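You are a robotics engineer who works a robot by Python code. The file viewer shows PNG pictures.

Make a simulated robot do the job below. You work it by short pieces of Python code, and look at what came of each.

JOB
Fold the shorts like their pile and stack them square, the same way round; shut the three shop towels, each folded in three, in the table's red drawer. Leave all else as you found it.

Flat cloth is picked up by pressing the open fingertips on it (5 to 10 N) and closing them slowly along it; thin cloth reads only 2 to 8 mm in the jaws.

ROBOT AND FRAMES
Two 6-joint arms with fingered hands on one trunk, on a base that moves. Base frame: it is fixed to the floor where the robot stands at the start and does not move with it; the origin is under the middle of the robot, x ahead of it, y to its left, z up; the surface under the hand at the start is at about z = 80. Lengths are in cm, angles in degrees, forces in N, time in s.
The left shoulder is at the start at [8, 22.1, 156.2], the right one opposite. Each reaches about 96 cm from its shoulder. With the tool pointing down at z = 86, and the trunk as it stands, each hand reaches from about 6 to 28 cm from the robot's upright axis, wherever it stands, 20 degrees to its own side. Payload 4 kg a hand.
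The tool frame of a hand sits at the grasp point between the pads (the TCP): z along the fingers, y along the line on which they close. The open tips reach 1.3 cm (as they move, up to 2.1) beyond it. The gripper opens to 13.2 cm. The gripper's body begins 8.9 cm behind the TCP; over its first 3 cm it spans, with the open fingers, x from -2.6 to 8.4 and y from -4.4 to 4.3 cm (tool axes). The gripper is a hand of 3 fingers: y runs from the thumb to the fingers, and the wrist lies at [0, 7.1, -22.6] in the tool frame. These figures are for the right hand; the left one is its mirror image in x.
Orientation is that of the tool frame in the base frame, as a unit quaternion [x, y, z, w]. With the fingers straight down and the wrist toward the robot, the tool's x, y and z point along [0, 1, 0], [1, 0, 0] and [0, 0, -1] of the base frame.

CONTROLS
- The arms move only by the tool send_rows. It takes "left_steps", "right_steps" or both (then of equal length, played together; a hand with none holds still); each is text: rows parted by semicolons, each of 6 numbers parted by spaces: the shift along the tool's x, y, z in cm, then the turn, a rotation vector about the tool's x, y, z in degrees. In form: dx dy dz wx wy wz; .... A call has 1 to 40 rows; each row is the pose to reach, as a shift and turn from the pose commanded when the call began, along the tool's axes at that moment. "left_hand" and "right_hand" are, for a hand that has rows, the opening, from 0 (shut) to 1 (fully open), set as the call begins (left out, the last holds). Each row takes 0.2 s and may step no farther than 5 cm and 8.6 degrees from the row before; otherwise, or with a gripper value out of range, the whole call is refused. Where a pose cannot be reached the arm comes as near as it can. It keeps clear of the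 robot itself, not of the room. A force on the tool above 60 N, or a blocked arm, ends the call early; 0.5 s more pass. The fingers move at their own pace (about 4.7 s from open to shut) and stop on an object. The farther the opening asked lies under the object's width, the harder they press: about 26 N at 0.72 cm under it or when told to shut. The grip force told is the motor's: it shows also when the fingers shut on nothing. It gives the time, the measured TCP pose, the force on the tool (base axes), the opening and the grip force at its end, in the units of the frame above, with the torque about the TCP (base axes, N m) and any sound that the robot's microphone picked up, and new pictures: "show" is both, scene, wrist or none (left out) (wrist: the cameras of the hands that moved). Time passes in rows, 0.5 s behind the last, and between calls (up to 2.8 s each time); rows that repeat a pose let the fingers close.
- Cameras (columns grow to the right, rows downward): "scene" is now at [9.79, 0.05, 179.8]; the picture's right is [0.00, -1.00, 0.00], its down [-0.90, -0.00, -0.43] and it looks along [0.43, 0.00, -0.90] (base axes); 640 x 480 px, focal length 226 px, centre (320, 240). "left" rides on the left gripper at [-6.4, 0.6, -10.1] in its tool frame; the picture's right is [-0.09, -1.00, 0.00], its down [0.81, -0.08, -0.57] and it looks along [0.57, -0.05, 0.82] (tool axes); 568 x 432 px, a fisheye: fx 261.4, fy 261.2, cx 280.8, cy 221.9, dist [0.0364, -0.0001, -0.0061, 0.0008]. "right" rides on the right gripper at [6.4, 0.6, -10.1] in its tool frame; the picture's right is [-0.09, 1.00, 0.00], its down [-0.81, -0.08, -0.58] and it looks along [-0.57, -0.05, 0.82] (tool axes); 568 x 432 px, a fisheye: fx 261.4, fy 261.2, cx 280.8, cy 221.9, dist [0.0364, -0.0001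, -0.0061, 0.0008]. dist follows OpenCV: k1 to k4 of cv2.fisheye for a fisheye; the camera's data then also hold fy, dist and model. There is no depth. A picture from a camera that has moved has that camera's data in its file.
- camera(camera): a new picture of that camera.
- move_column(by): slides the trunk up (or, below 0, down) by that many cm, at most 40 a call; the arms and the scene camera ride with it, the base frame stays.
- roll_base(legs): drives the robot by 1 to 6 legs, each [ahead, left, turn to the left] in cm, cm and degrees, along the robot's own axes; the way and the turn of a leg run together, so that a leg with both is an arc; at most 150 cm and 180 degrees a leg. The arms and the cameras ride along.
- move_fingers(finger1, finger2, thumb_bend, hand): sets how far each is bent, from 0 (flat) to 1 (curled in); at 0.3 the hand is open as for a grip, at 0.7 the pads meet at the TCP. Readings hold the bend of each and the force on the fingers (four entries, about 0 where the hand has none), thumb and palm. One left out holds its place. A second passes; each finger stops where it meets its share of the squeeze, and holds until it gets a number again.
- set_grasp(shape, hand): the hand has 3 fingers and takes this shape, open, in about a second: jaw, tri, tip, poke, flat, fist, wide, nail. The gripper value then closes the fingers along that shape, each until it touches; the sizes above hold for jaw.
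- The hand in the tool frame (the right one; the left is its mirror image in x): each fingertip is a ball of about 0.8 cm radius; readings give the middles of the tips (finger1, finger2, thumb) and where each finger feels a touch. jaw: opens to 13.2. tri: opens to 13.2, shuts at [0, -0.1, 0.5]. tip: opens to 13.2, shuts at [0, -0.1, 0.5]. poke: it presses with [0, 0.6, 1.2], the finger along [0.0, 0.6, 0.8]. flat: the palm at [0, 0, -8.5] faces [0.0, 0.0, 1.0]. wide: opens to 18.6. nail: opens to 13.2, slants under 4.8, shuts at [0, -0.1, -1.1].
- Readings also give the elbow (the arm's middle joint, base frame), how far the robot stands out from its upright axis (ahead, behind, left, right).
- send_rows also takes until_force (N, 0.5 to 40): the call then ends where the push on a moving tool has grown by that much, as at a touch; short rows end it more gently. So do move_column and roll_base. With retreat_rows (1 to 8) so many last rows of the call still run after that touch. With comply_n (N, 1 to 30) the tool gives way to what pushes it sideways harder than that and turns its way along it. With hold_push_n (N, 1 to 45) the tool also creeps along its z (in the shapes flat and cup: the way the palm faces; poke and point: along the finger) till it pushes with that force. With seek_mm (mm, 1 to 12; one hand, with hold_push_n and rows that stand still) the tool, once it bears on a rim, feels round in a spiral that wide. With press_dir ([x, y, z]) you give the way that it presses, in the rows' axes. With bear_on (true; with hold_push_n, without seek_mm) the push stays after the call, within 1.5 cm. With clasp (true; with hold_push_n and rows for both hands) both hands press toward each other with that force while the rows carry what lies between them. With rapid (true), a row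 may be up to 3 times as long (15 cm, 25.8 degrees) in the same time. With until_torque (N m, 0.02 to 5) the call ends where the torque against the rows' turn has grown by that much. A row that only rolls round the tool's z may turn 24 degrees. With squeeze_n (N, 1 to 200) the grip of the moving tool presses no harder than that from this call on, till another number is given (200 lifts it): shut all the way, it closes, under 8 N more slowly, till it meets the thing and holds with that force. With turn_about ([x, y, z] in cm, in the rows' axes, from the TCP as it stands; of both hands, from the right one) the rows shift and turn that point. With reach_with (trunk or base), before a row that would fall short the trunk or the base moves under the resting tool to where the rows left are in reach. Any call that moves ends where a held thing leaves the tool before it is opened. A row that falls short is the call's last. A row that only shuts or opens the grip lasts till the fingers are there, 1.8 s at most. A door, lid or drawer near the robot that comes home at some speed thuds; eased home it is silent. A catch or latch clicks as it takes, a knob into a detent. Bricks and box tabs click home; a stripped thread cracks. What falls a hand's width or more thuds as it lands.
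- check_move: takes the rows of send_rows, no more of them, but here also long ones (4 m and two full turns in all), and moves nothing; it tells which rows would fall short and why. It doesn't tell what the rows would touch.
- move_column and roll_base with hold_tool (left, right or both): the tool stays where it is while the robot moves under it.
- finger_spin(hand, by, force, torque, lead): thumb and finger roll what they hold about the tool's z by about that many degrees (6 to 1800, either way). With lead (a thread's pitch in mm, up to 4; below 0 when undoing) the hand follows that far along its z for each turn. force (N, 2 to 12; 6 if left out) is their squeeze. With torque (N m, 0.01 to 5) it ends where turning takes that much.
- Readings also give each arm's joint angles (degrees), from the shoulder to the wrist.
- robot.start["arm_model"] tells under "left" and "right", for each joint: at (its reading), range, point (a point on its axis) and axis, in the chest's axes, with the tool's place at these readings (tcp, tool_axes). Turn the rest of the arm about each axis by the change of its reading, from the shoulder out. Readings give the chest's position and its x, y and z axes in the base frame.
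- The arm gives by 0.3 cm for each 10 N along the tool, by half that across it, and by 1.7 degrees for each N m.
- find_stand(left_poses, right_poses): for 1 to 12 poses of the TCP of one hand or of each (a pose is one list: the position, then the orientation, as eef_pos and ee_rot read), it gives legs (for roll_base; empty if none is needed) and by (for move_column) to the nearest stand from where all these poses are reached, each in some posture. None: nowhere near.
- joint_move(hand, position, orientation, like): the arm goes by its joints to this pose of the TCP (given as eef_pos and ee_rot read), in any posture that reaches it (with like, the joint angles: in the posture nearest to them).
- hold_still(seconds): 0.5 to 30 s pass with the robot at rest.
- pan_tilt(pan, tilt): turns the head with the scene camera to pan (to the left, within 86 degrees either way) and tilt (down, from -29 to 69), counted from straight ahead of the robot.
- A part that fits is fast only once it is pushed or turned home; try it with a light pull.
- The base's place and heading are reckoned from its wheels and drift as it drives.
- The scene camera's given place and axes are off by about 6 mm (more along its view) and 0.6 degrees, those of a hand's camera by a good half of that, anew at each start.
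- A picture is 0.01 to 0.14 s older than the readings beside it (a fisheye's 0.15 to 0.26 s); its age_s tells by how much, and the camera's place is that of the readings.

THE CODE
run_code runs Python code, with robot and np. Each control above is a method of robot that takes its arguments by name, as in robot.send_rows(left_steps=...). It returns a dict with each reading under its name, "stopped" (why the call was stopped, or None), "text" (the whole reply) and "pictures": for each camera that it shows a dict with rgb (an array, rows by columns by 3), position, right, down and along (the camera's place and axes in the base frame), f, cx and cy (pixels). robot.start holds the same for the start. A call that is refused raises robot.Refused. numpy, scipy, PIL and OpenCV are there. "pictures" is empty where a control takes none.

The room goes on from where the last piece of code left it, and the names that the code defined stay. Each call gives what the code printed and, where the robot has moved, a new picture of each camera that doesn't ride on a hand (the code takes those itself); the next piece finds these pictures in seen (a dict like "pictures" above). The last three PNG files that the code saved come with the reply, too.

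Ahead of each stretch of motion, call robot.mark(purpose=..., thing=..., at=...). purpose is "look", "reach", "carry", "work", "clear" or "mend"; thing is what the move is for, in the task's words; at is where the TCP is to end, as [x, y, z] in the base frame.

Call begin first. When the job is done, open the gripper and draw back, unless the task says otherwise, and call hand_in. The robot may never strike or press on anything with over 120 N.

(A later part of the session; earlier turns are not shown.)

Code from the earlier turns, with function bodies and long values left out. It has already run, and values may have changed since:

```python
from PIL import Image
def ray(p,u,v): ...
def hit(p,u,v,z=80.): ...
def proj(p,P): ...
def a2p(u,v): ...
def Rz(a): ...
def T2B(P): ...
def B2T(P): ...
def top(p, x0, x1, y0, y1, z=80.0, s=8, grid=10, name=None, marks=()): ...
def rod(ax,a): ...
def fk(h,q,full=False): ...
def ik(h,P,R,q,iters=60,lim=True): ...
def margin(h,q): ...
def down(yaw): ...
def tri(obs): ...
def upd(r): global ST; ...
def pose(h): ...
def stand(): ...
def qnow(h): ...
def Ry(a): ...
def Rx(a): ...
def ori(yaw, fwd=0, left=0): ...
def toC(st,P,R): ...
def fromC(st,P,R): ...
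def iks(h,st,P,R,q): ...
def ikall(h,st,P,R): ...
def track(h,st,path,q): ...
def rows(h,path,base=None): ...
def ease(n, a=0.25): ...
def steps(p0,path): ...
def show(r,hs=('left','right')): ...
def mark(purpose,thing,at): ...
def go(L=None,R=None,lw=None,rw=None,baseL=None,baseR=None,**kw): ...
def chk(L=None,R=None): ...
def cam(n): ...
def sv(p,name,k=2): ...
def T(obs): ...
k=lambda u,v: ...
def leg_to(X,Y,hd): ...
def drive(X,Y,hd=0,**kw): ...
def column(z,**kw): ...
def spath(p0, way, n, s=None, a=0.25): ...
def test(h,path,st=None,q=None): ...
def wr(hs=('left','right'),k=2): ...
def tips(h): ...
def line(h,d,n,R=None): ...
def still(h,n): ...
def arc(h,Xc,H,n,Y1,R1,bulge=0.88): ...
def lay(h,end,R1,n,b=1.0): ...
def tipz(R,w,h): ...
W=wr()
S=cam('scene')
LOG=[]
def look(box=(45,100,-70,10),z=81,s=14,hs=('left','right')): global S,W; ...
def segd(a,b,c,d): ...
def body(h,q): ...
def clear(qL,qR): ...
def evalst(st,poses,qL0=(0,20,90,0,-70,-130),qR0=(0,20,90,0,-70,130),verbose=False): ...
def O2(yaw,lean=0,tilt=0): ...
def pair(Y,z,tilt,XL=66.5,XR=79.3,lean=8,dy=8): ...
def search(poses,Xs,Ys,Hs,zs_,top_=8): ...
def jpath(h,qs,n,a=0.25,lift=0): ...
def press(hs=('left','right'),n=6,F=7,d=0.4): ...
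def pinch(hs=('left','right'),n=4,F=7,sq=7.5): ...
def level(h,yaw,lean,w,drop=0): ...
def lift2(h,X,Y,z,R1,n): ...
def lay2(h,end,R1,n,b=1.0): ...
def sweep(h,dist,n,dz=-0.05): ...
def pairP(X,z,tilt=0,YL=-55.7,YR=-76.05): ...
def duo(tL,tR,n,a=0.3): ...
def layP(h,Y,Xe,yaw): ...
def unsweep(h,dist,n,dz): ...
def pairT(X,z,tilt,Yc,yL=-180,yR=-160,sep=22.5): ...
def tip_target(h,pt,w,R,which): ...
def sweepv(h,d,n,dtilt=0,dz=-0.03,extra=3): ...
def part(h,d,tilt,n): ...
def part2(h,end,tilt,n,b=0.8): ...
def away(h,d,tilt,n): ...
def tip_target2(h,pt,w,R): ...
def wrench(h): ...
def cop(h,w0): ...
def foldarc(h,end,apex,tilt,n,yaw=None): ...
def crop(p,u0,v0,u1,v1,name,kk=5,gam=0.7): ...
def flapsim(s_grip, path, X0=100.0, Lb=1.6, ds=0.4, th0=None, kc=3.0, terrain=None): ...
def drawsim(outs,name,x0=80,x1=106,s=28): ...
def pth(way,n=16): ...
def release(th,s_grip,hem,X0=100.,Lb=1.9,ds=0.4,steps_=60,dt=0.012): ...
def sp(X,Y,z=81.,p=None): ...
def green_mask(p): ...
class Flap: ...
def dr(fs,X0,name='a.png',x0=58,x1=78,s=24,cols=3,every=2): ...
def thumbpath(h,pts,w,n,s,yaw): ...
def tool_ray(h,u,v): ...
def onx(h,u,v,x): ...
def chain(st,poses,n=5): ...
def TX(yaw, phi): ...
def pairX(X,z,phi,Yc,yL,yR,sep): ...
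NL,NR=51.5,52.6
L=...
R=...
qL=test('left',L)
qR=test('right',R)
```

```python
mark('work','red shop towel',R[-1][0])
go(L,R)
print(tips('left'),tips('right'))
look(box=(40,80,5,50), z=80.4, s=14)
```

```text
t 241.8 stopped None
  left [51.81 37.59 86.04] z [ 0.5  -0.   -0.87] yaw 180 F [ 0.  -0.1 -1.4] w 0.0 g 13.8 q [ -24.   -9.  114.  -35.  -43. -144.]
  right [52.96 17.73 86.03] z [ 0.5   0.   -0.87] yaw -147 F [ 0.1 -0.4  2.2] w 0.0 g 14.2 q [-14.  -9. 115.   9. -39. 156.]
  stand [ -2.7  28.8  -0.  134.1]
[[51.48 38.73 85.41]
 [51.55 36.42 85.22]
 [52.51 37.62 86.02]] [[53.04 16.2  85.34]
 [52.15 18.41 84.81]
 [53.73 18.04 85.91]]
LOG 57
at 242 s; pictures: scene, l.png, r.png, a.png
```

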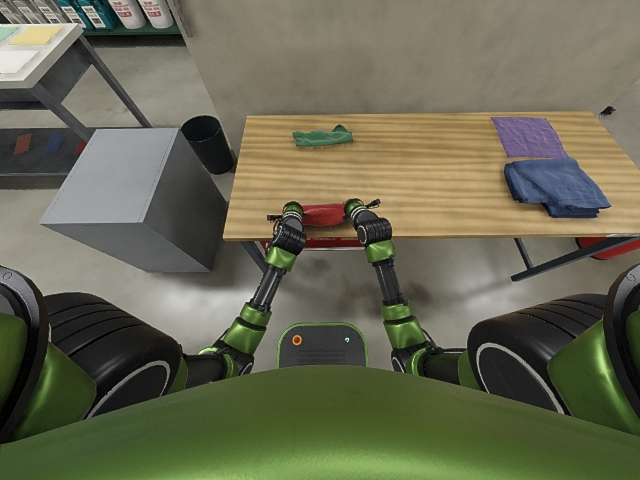

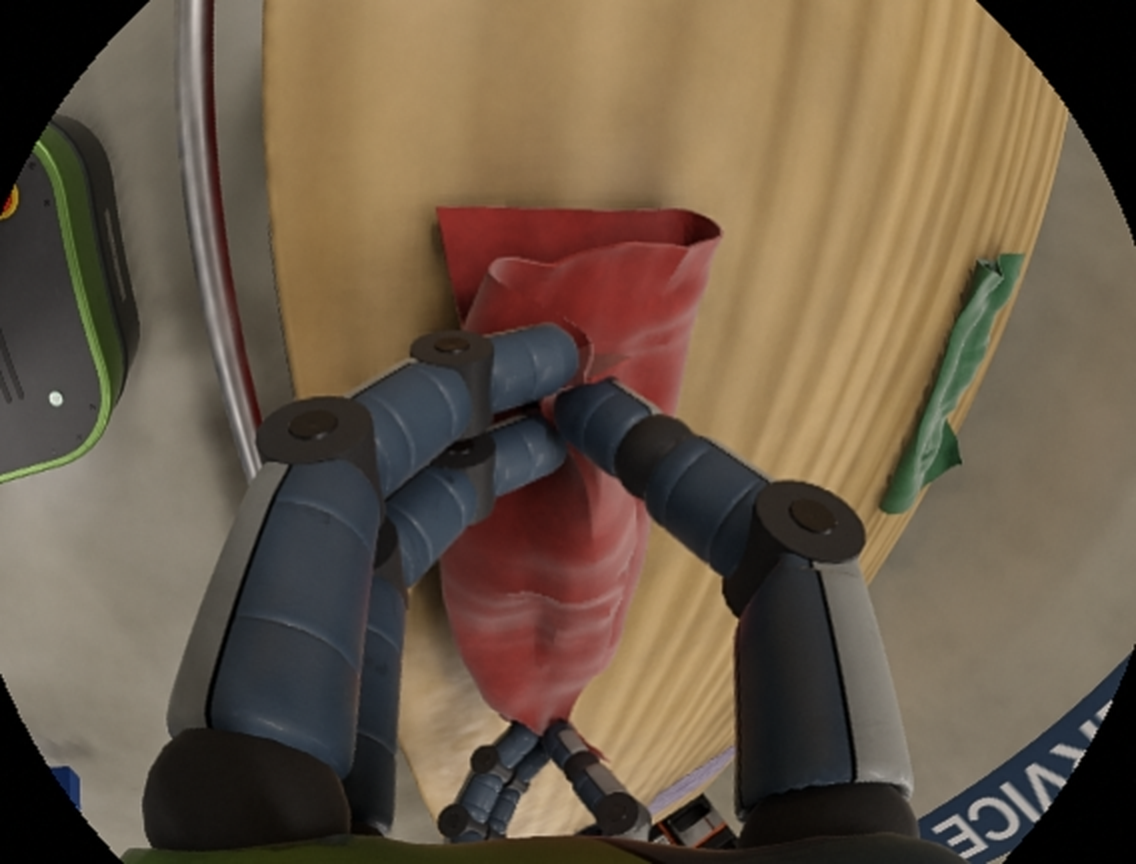

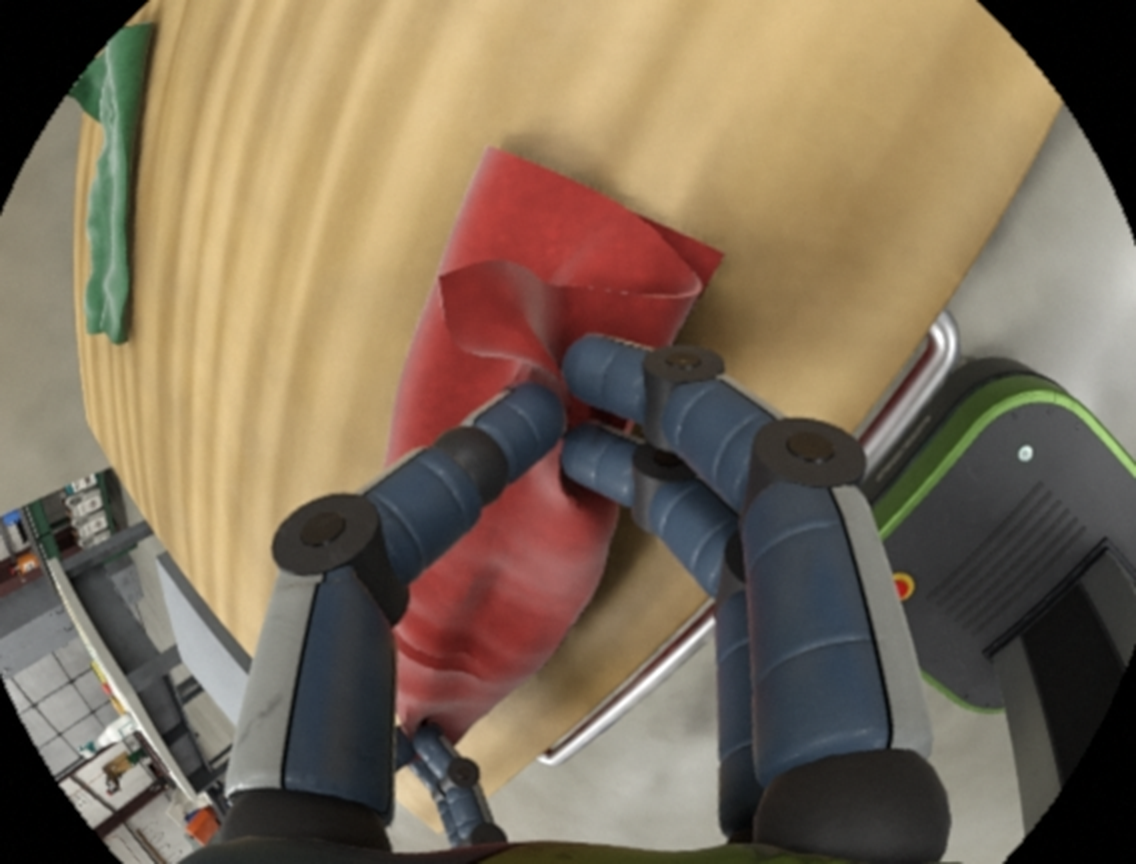

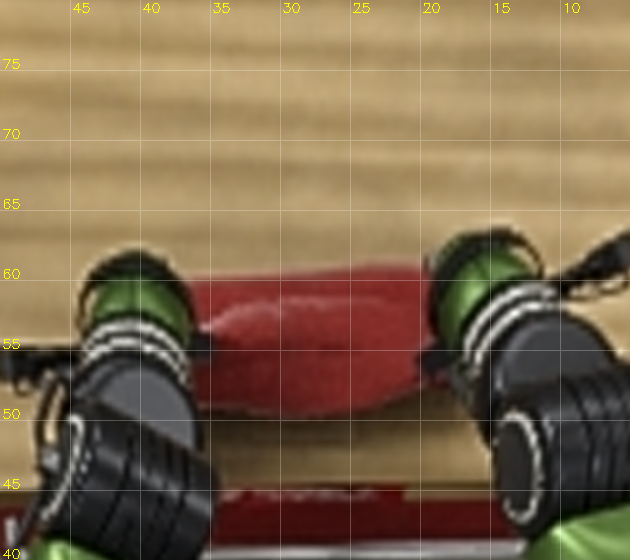

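```python
for n,uv in dict(near=(437,207),fold=(721,232),belly=(490,268),bellym=(442,580),foldm=(650,520)).items(): print(n,[B2T(hit(W['left'],*k(*uv),z)).round(1) for z in (80.35,81.0,82,83)])
for n,uv in dict(near=(723,256),fold=(490,148),belly=(700,290),bellym=(590,600),foldm=(392,430)).items(): print(n,[B2T(hit(W['right'],*k(*uv),z)).round(1) for z in (80.35,81.0,82,83)])
crop(W['left'],400,180,760,760,'l.png',4,gam=0.6)
crop(W['right'],370,120,760,760,'r.png',4,gam=0.6)
```

```text
near [array([50.7, 41.5, 80.4]), array([50.5, 41.6, 81. ]), array([50.2, 41.8, 82. ]), array([49.8, 42. , 83. ])]
fold [array([61.9, 40.6, 80.4]), array([61.2, 40.7, 81. ]), array([60.1, 41. , 82. ]), array([59. , 41.2, 83. ])]
belly [array([52.3, 39.5, 80.4]), array([52.1, 39.8, 81. ]), array([51.6, 40.1, 82. ]), array([51.2, 40.4, 83. ])]
bellym [array([50.3, 26.5, 80.4]), array([50.1, 27.3, 81. ]), array([49.8, 28.6, 82. ]), array([49.5, 29.8, 83. ])]
foldm [array([61.7, 25.6, 80.4]), array([61. , 26.4, 81. ]), array([59.9, 27.7, 82. ]), array([58.8, 29. , 83. ])]
near [array([52.5, 13.3, 80.4]), array([52.4, 13.3, 81. ]), array([52.3, 13.2, 82. ]), array([52.1, 13.1, 83. ])]
fold [array([61.4, 13.8, 80.4]), array([61. , 13.7, 81. ]), array([60.3, 13.5, 82. ]), array([59.5, 13.4, 83. ])]
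belly [array([52.6, 14.6, 80.4]), array([52.5, 14.5, 81. ]), array([52.4, 14.3, 82. ]), array([52.2, 14.1, 83. ])]
bellym [array([49.9, 27.3, 80.4]), array([49.9, 26.7, 81. ]), array([49.9, 25.7, 82. ]), array([49.9, 24.7, 83. ])]
foldm [array([61.5, 26.7, 80.4]), array([61. , 26.1, 81. ]), array([60.3, 25.2, 82. ]), array([59.6, 24.2, 83. ])]
at 242 s; pictures: l.png, r.png
```

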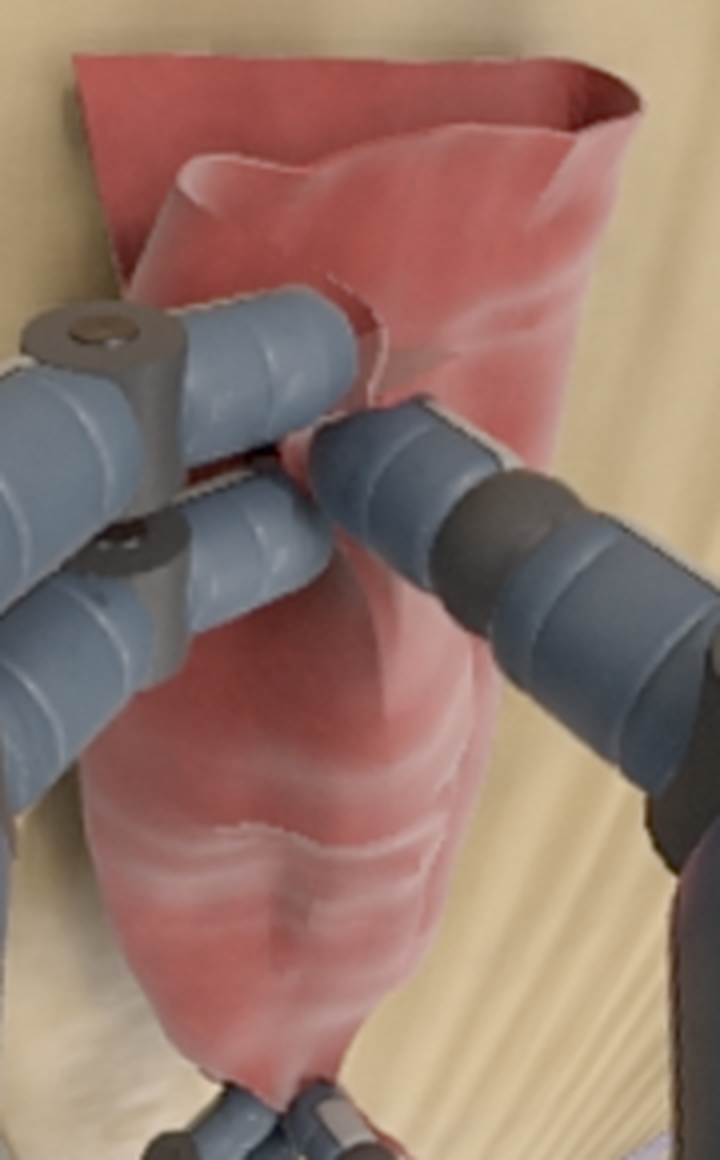

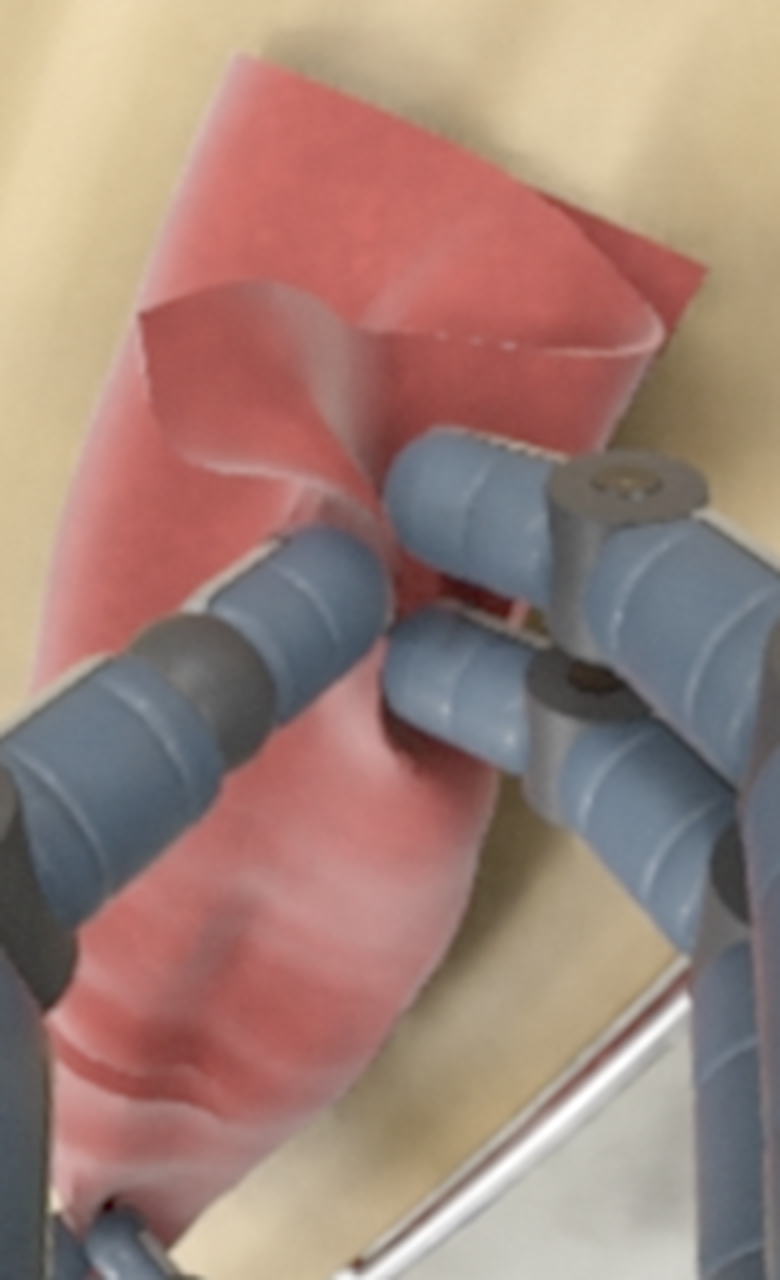

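```python
L=spath(pose('left'),[(np.array([52.4,37.7,83.7]),ori(-180,22)),(np.array([56.6,37.8,82.9]),ori(-180,-1))],11)
R=spath(pose('right'),[(np.array([53.4,17.6,83.9]),ori(-151,22)),(np.array([57.2,17.5,82.9]),ori(-152,-0.5))],11)
test('left',L); test('right',R)
mark('work','red shop towel',R[-1][0])
go(L,R)
look(box=(40,80,5,50), z=80.4, s=14)
```

```text
left err 0.02 margin 8 |j5|min 43 dq 4 end [ -16.   14.   93.  -11.  -70. -164.] steps [1. 4.]
right err 0.01 margin 11 |j5|min 40 dq 5 end [ -9.  14.  93.  13. -70. 161.] steps [0.9 3.9]
t 244.6 stopped None
  left [56.52 37.81 82.86] z [-0.02 -0.   -1.  ] yaw -180 F [-0.5  0.   0.2] w 0.0 g 14.3 q [ -16.   14.   94.  -11.  -70. -163.]
  right [57.14 17.51 82.8 ] z [-0.01 -0.   -1.  ] yaw -152 F [-0.   0.4 -0.5] w 0.0 g 14.5 q [ -9.  14.  94.  13. -71. 161.]
  stand [ -2.6  28.8  -0.  134.1]
LOG 58
at 245 s; pictures: scene, l.png, r.png, a.png
```

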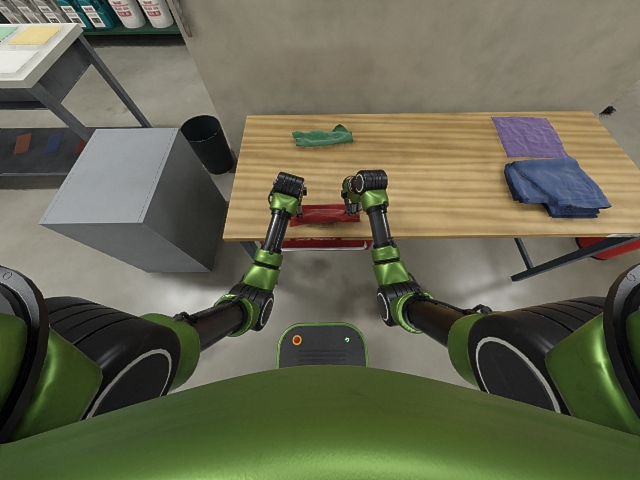

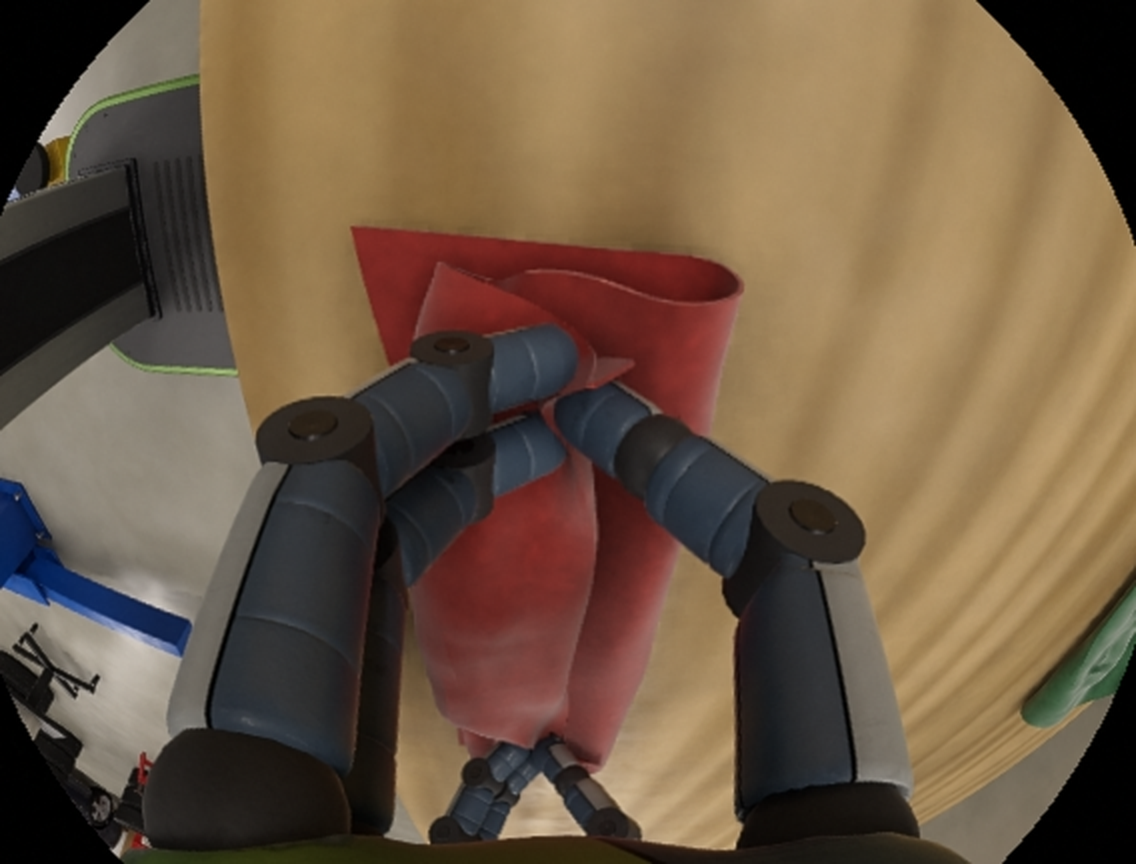

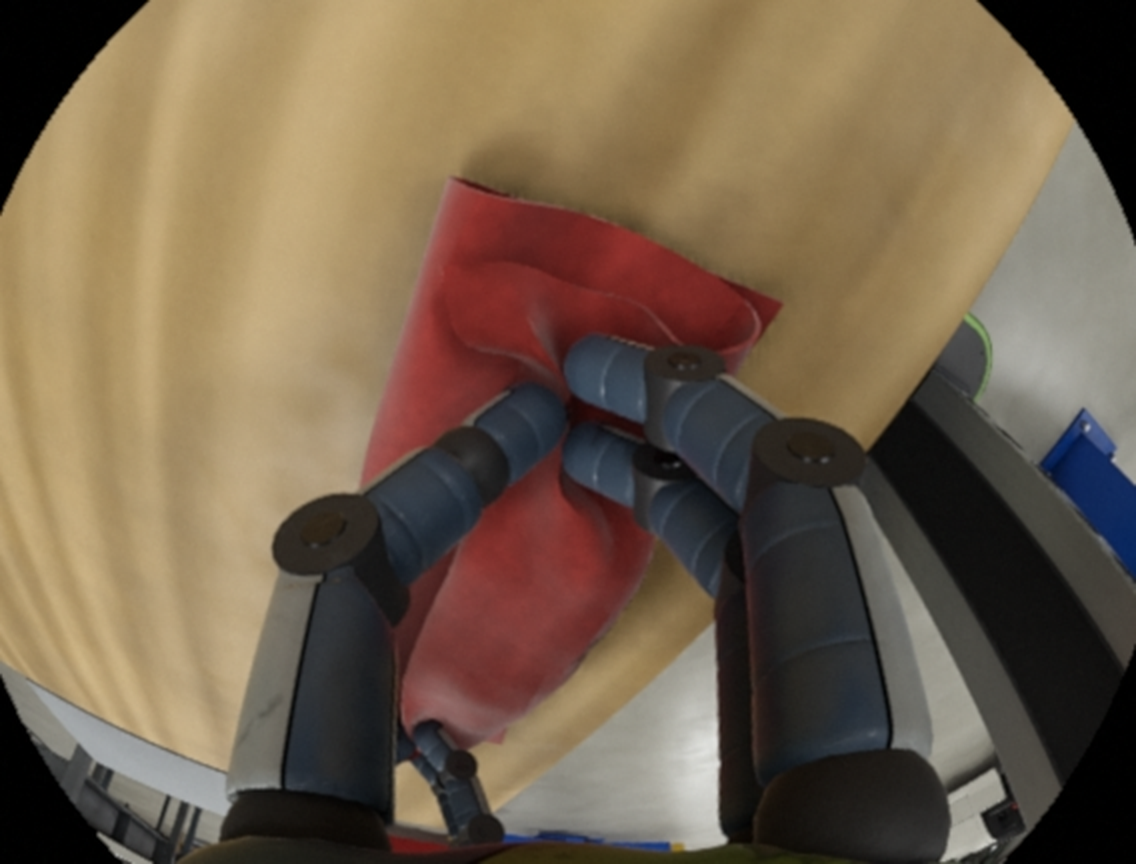

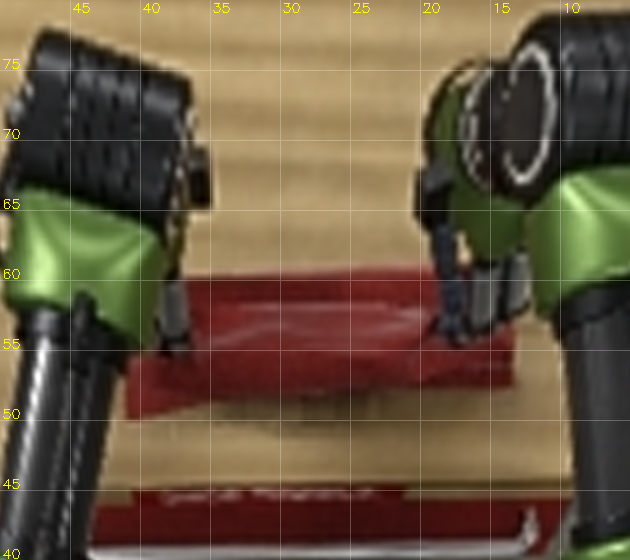

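```python
crop(W['left'],340,200,780,800,'l.png',4,gam=0.6)
crop(W['right'],340,160,800,780,'r.png',4,gam=0.6)
for n,uv in dict(near=(351,227),fold=(743,287),belly=(438,264),bellym=(415,620),hemm=(590,600),hem2=(572,680)).items(): print(n,[B2T(hit(W['left'],*k(*uv),z)).round(1) for z in (80.35,81.0,82,83)])
for n,uv in dict(near=(782,303),fold=(452,178),belly=(760,330),bellym=(600,640),hemm=(430,610),corner=(441,268)).items(): print(n,[B2T(hit(W['right'],*k(*uv),z)).round(1) for z in (80.35,81.0,82,83)])
im=S['rgb'][190:245,280:370]; Image.fromarray(((im/255.)**0.7*255).astype(np.uint8)).resize((1260,770),Image.BICUBIC).save('a.png')
```

```text
near [array([50.8, 41.5, 80.4]), array([51.1, 41.6, 81. ]), array([51.5, 41.8, 82. ]), array([51.9, 42.1, 83. ])]
fold [array([60.8, 40.8, 80.4]), array([60.6, 41. , 81. ]), array([60.2, 41.3, 82. ]), array([59.8, 41.6, 83. ])]
belly [array([53.1, 40.6, 80.4]), array([53.2, 40.8, 81. ]), array([53.5, 41.1, 82. ]), array([53.7, 41.4, 83. ])]
bellym [array([51.4, 25.8, 80.4]), array([51.6, 26.7, 81. ]), array([52. , 28.2, 82. ]), array([52.3, 29.6, 83. ])]
hemm [array([58.4, 28.2, 80.4]), array([58.3, 29.1, 81. ]), array([58.1, 30.3, 82. ]), array([57.9, 31.6, 83. ])]
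hem2 [array([58.4, 21.9, 80.4]), array([58.3, 23. , 81. ]), array([58.1, 24.8, 82. ]), array([57.9, 26.6, 83. ])]
near [array([52.6, 13.3, 80.4]), array([53. , 13.2, 81. ]), array([53.5, 13.1, 82. ]), array([54.1, 12.9, 83. ])]
fold [array([61.4, 13.8, 80.4]), array([61.4, 13.6, 81. ]), array([61.2, 13.5, 82. ]), array([61.1, 13.3, 83. ])]
belly [array([52.7, 14.2, 80.4]), array([53.1, 14.1, 81. ]), array([53.6, 13.9, 82. ]), array([54.2, 13.7, 83. ])]
bellym [array([50.7, 28.5, 80.4]), array([51.2, 27.6, 81. ]), array([51.9, 26.3, 82. ]), array([52.6, 24.9, 83. ])]
hemm [array([57.9, 29.3, 80.4]), array([58. , 28.4, 81. ]), array([58.1, 27. , 82. ]), array([58.3, 25.5, 83. ])]
corner [array([61. , 16. , 80.4]), array([60.9, 15.7, 81. ]), array([60.8, 15.4, 82. ]), array([60.7, 15. , 83. ])]
at 245 s; pictures: l.png, r.png, a.png
```

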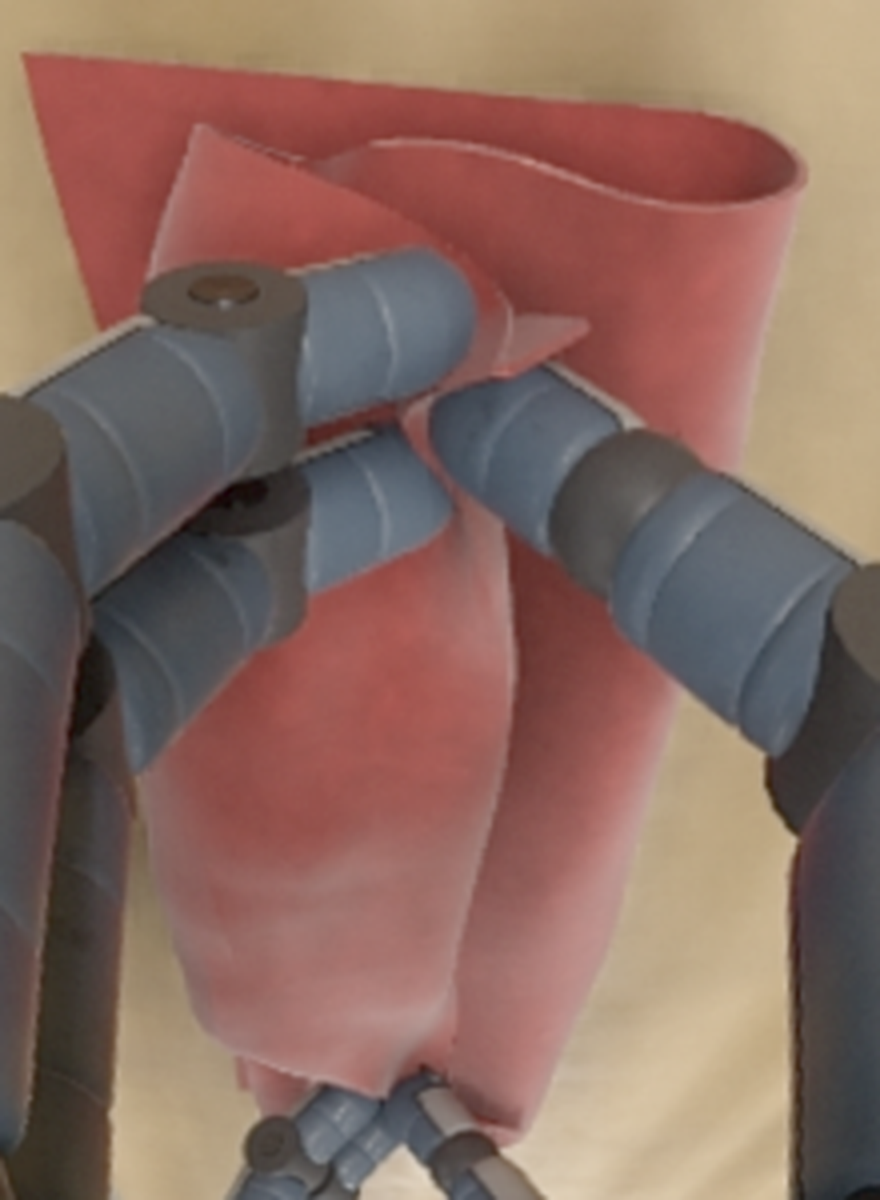

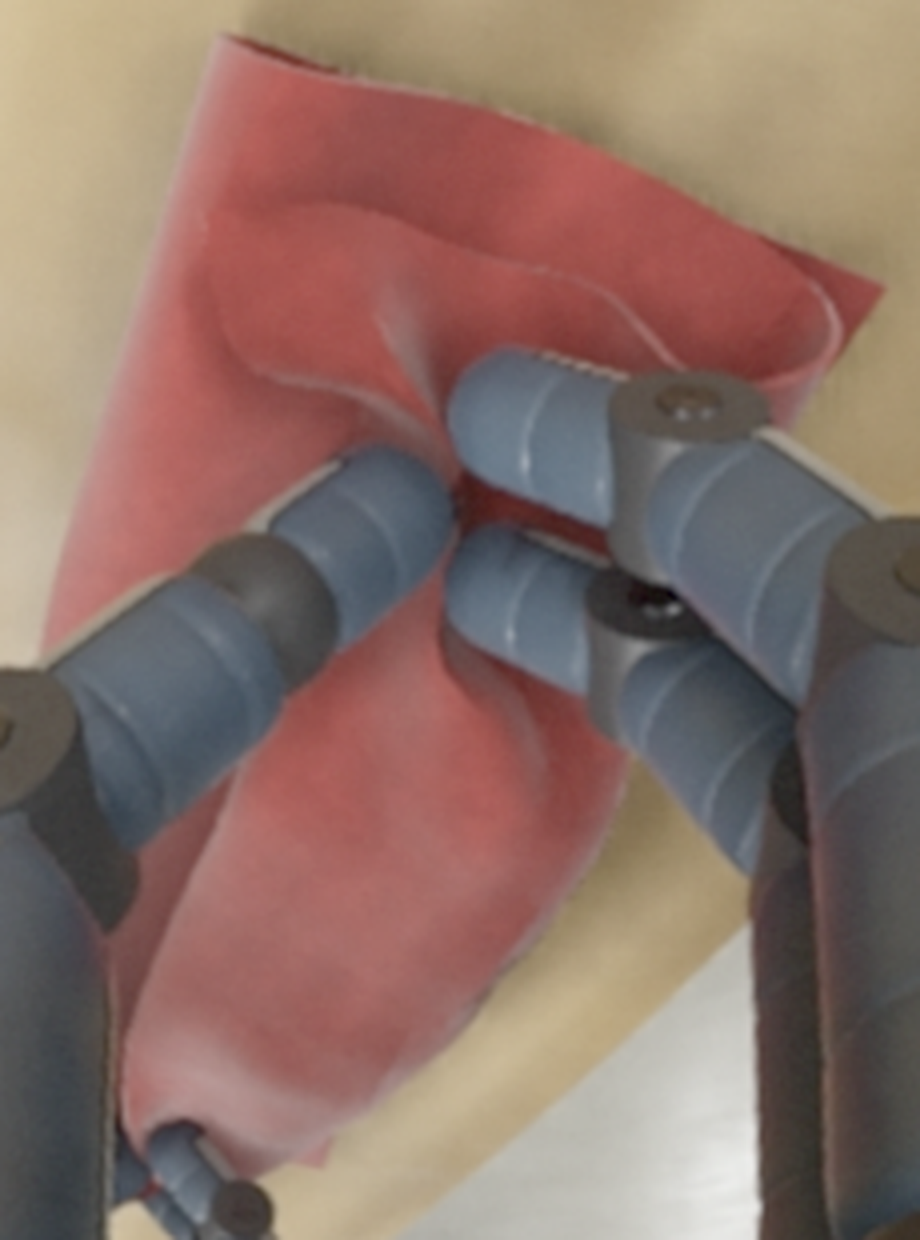

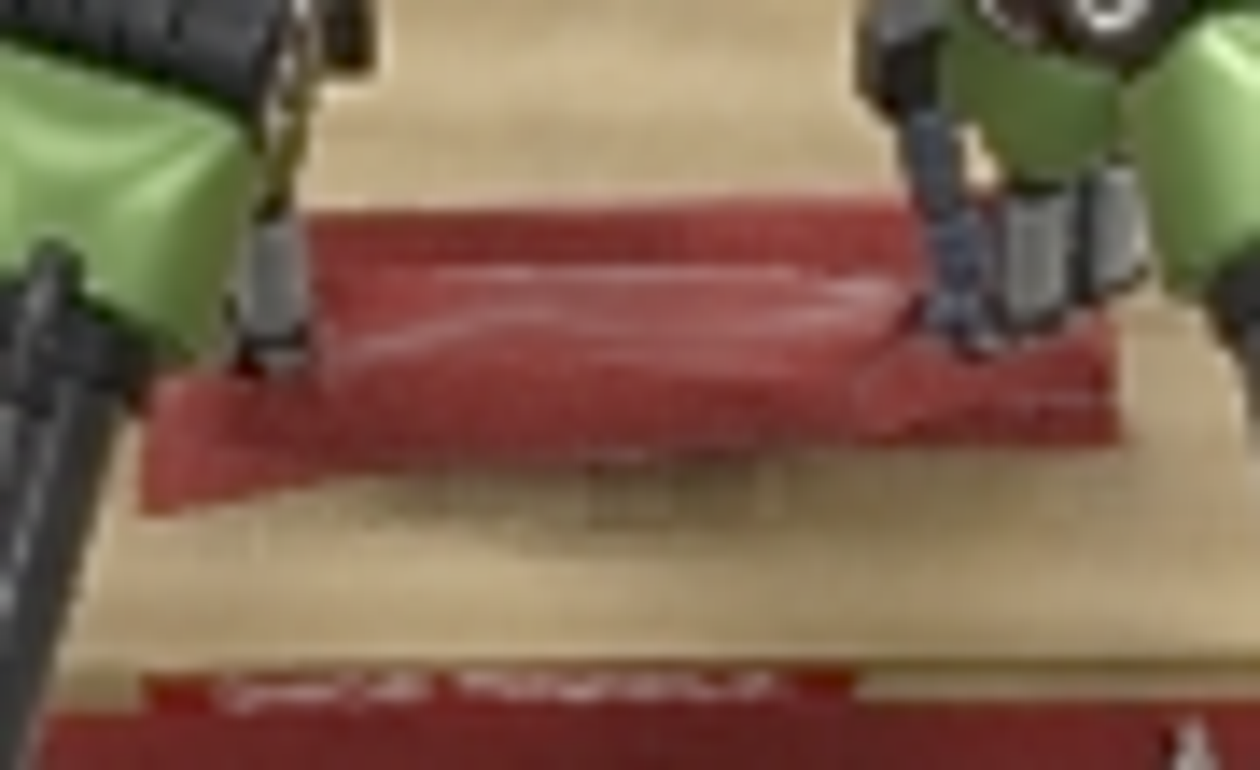

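```python
L=spath(pose('left'),[(np.array([56.3,37.9,85.0]),ori(-180,18)),(np.array([58.6,37.9,86.0]),ori(-180,36))],9)
R=spath(pose('right'),[(np.array([56.9,17.4,85.0]),ori(-152,18)),(np.array([59.2,17.4,86.0]),ori(-152,36))],9)
test('left',L); test('right',R)
mark('mend','red shop towel',R[-1][0])
go(L,R)
look(box=(40,80,5,50), z=80.4, s=14)
```

```text
left err 0.00 margin 9 |j5|min 33 dq 6 end [ -21.   -2.  104.  -38.  -33. -141.] steps [0.9 5.7]
right err 0.01 margin 11 |j5|min 31 dq 7 end [-12.  -2. 105.  13. -31. 150.] steps [0.9 5.6]
t 246.9 stopped None
  left [58.63 37.91 86.02] z [ 0.59 -0.   -0.81] yaw 180 F [ 0.4 -0.7 -2.6] w 0.0 g 14.0 q [ -21.   -2.  104.  -38.  -33. -142.]
  right [59.2  17.39 86.06] z [ 0.59 -0.   -0.81] yaw -147 F [-0.1  0.2  1.9] w 0.0 g 14.5 q [-12.  -2. 106.  12. -30. 151.]
  stand [ -2.7  28.8  -0.  134.1]
LOG 59
at 247 s; pictures: scene, l.png, r.png, a.png
```

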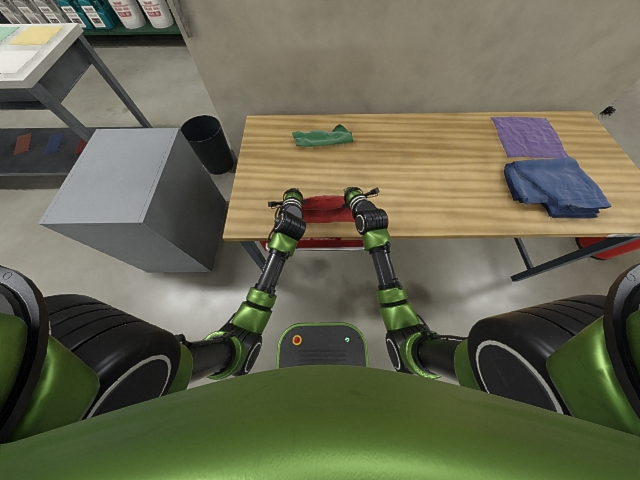

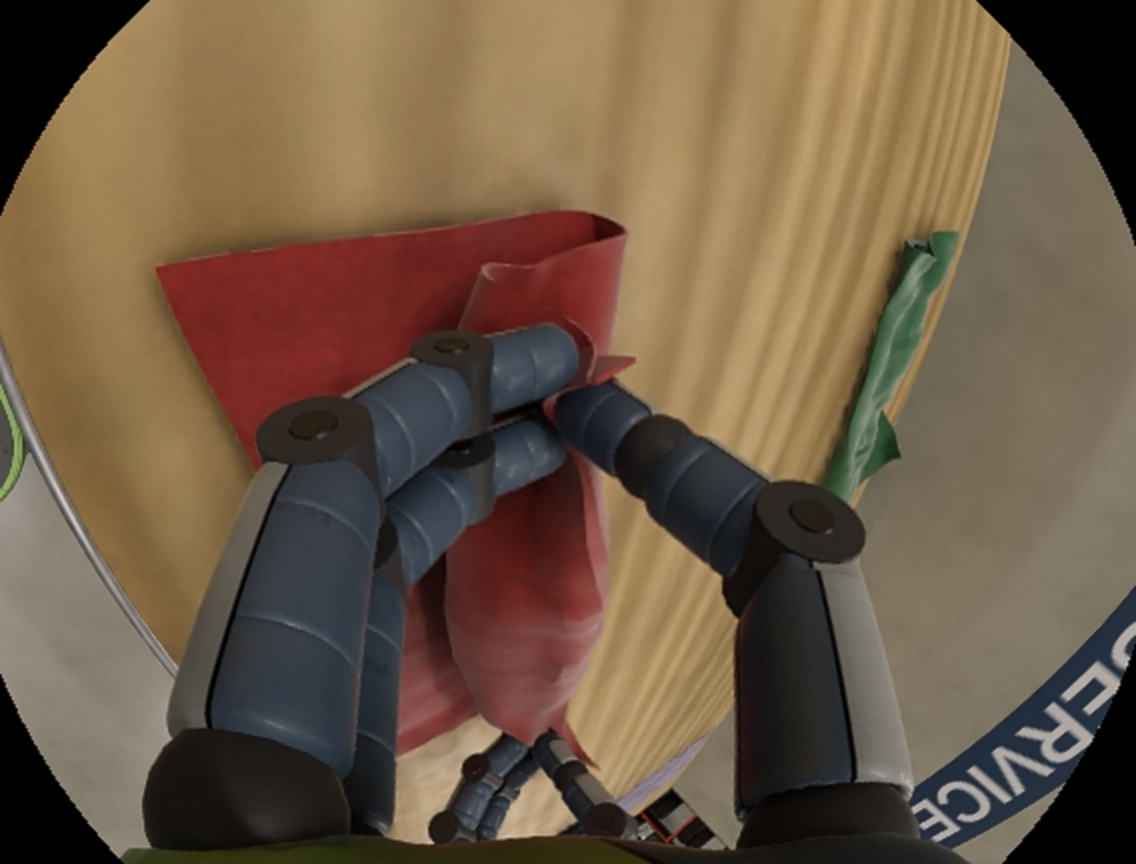

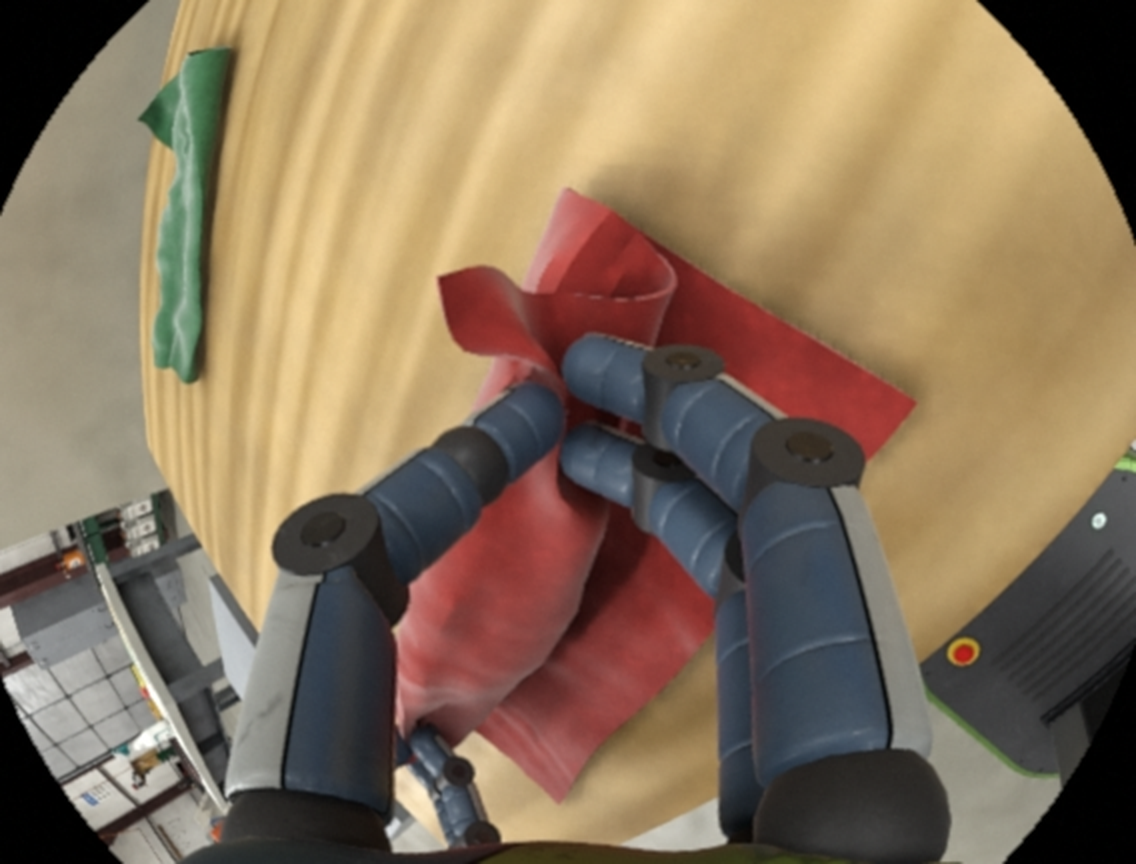

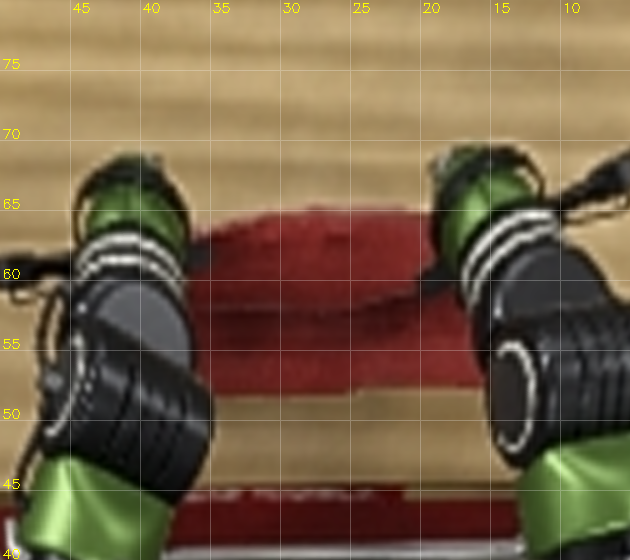

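```python
ims=[]
for i in (56,57,58,59):
    a=LOG[i][1]['left']['rgb'][215:390,200:345].astype(float)/255; b=LOG[i][1]['right']['rgb'][215:390,170:315].astype(float)/255
    ims.append(np.vstack([a,b])**0.6)
Image.fromarray((np.hstack(ims)*255).astype(np.uint8)).resize((145*4*3,350*3),Image.LANCZOS).save('l.png')
im=S['rgb'][180:235,280:370]; Image.fromarray(((im/255.)**0.6*255).astype(np.uint8)).resize((1260,770),Image.BICUBIC).save('a.png')
print([T([sp(65.2,y,80.4),(W['left'],*k(607,600))]) for y in (24,27,30,33)])
for n,uv in dict(fold=(626,232),belly=(483,266)).items(): print(n,[B2T(hit(W['left'],*k(*uv),z)).round(1) for z in (81.0,82,83)])
for n,uv in dict(fold=(567,188),belly=(675,280)).items(): print(n,[B2T(hit(W['right'],*k(*uv),z)).round(1) for z in (81.0,82,83)])
```

```text
[(array([64.1, 24.3, 83.1]), np.float64(7.4)), (array([62.5, 27.2, 84.7]), np.float64(5.4)), (array([61. , 29.9, 86.3]), np.float64(2.7)), (array([59.6, 32.6, 87.8]), np.float64(1.0))]
fold [array([64.6, 40.9, 81. ]), array([63.6, 41.1, 82. ]), array([62.6, 41.4, 83. ])]
belly [array([59.2, 40.2, 81. ]), array([58.6, 40.5, 82. ]), array([58.1, 40.8, 83. ])]
fold [array([64.8, 13.4, 81. ]), array([64.1, 13.3, 82. ]), array([63.5, 13.2, 83. ])]
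belly [array([60.1, 14.3, 81. ]), array([59.7, 14.1, 82. ]), array([59.4, 13.9, 83. ])]
at 247 s; pictures: l.png, a.png
```

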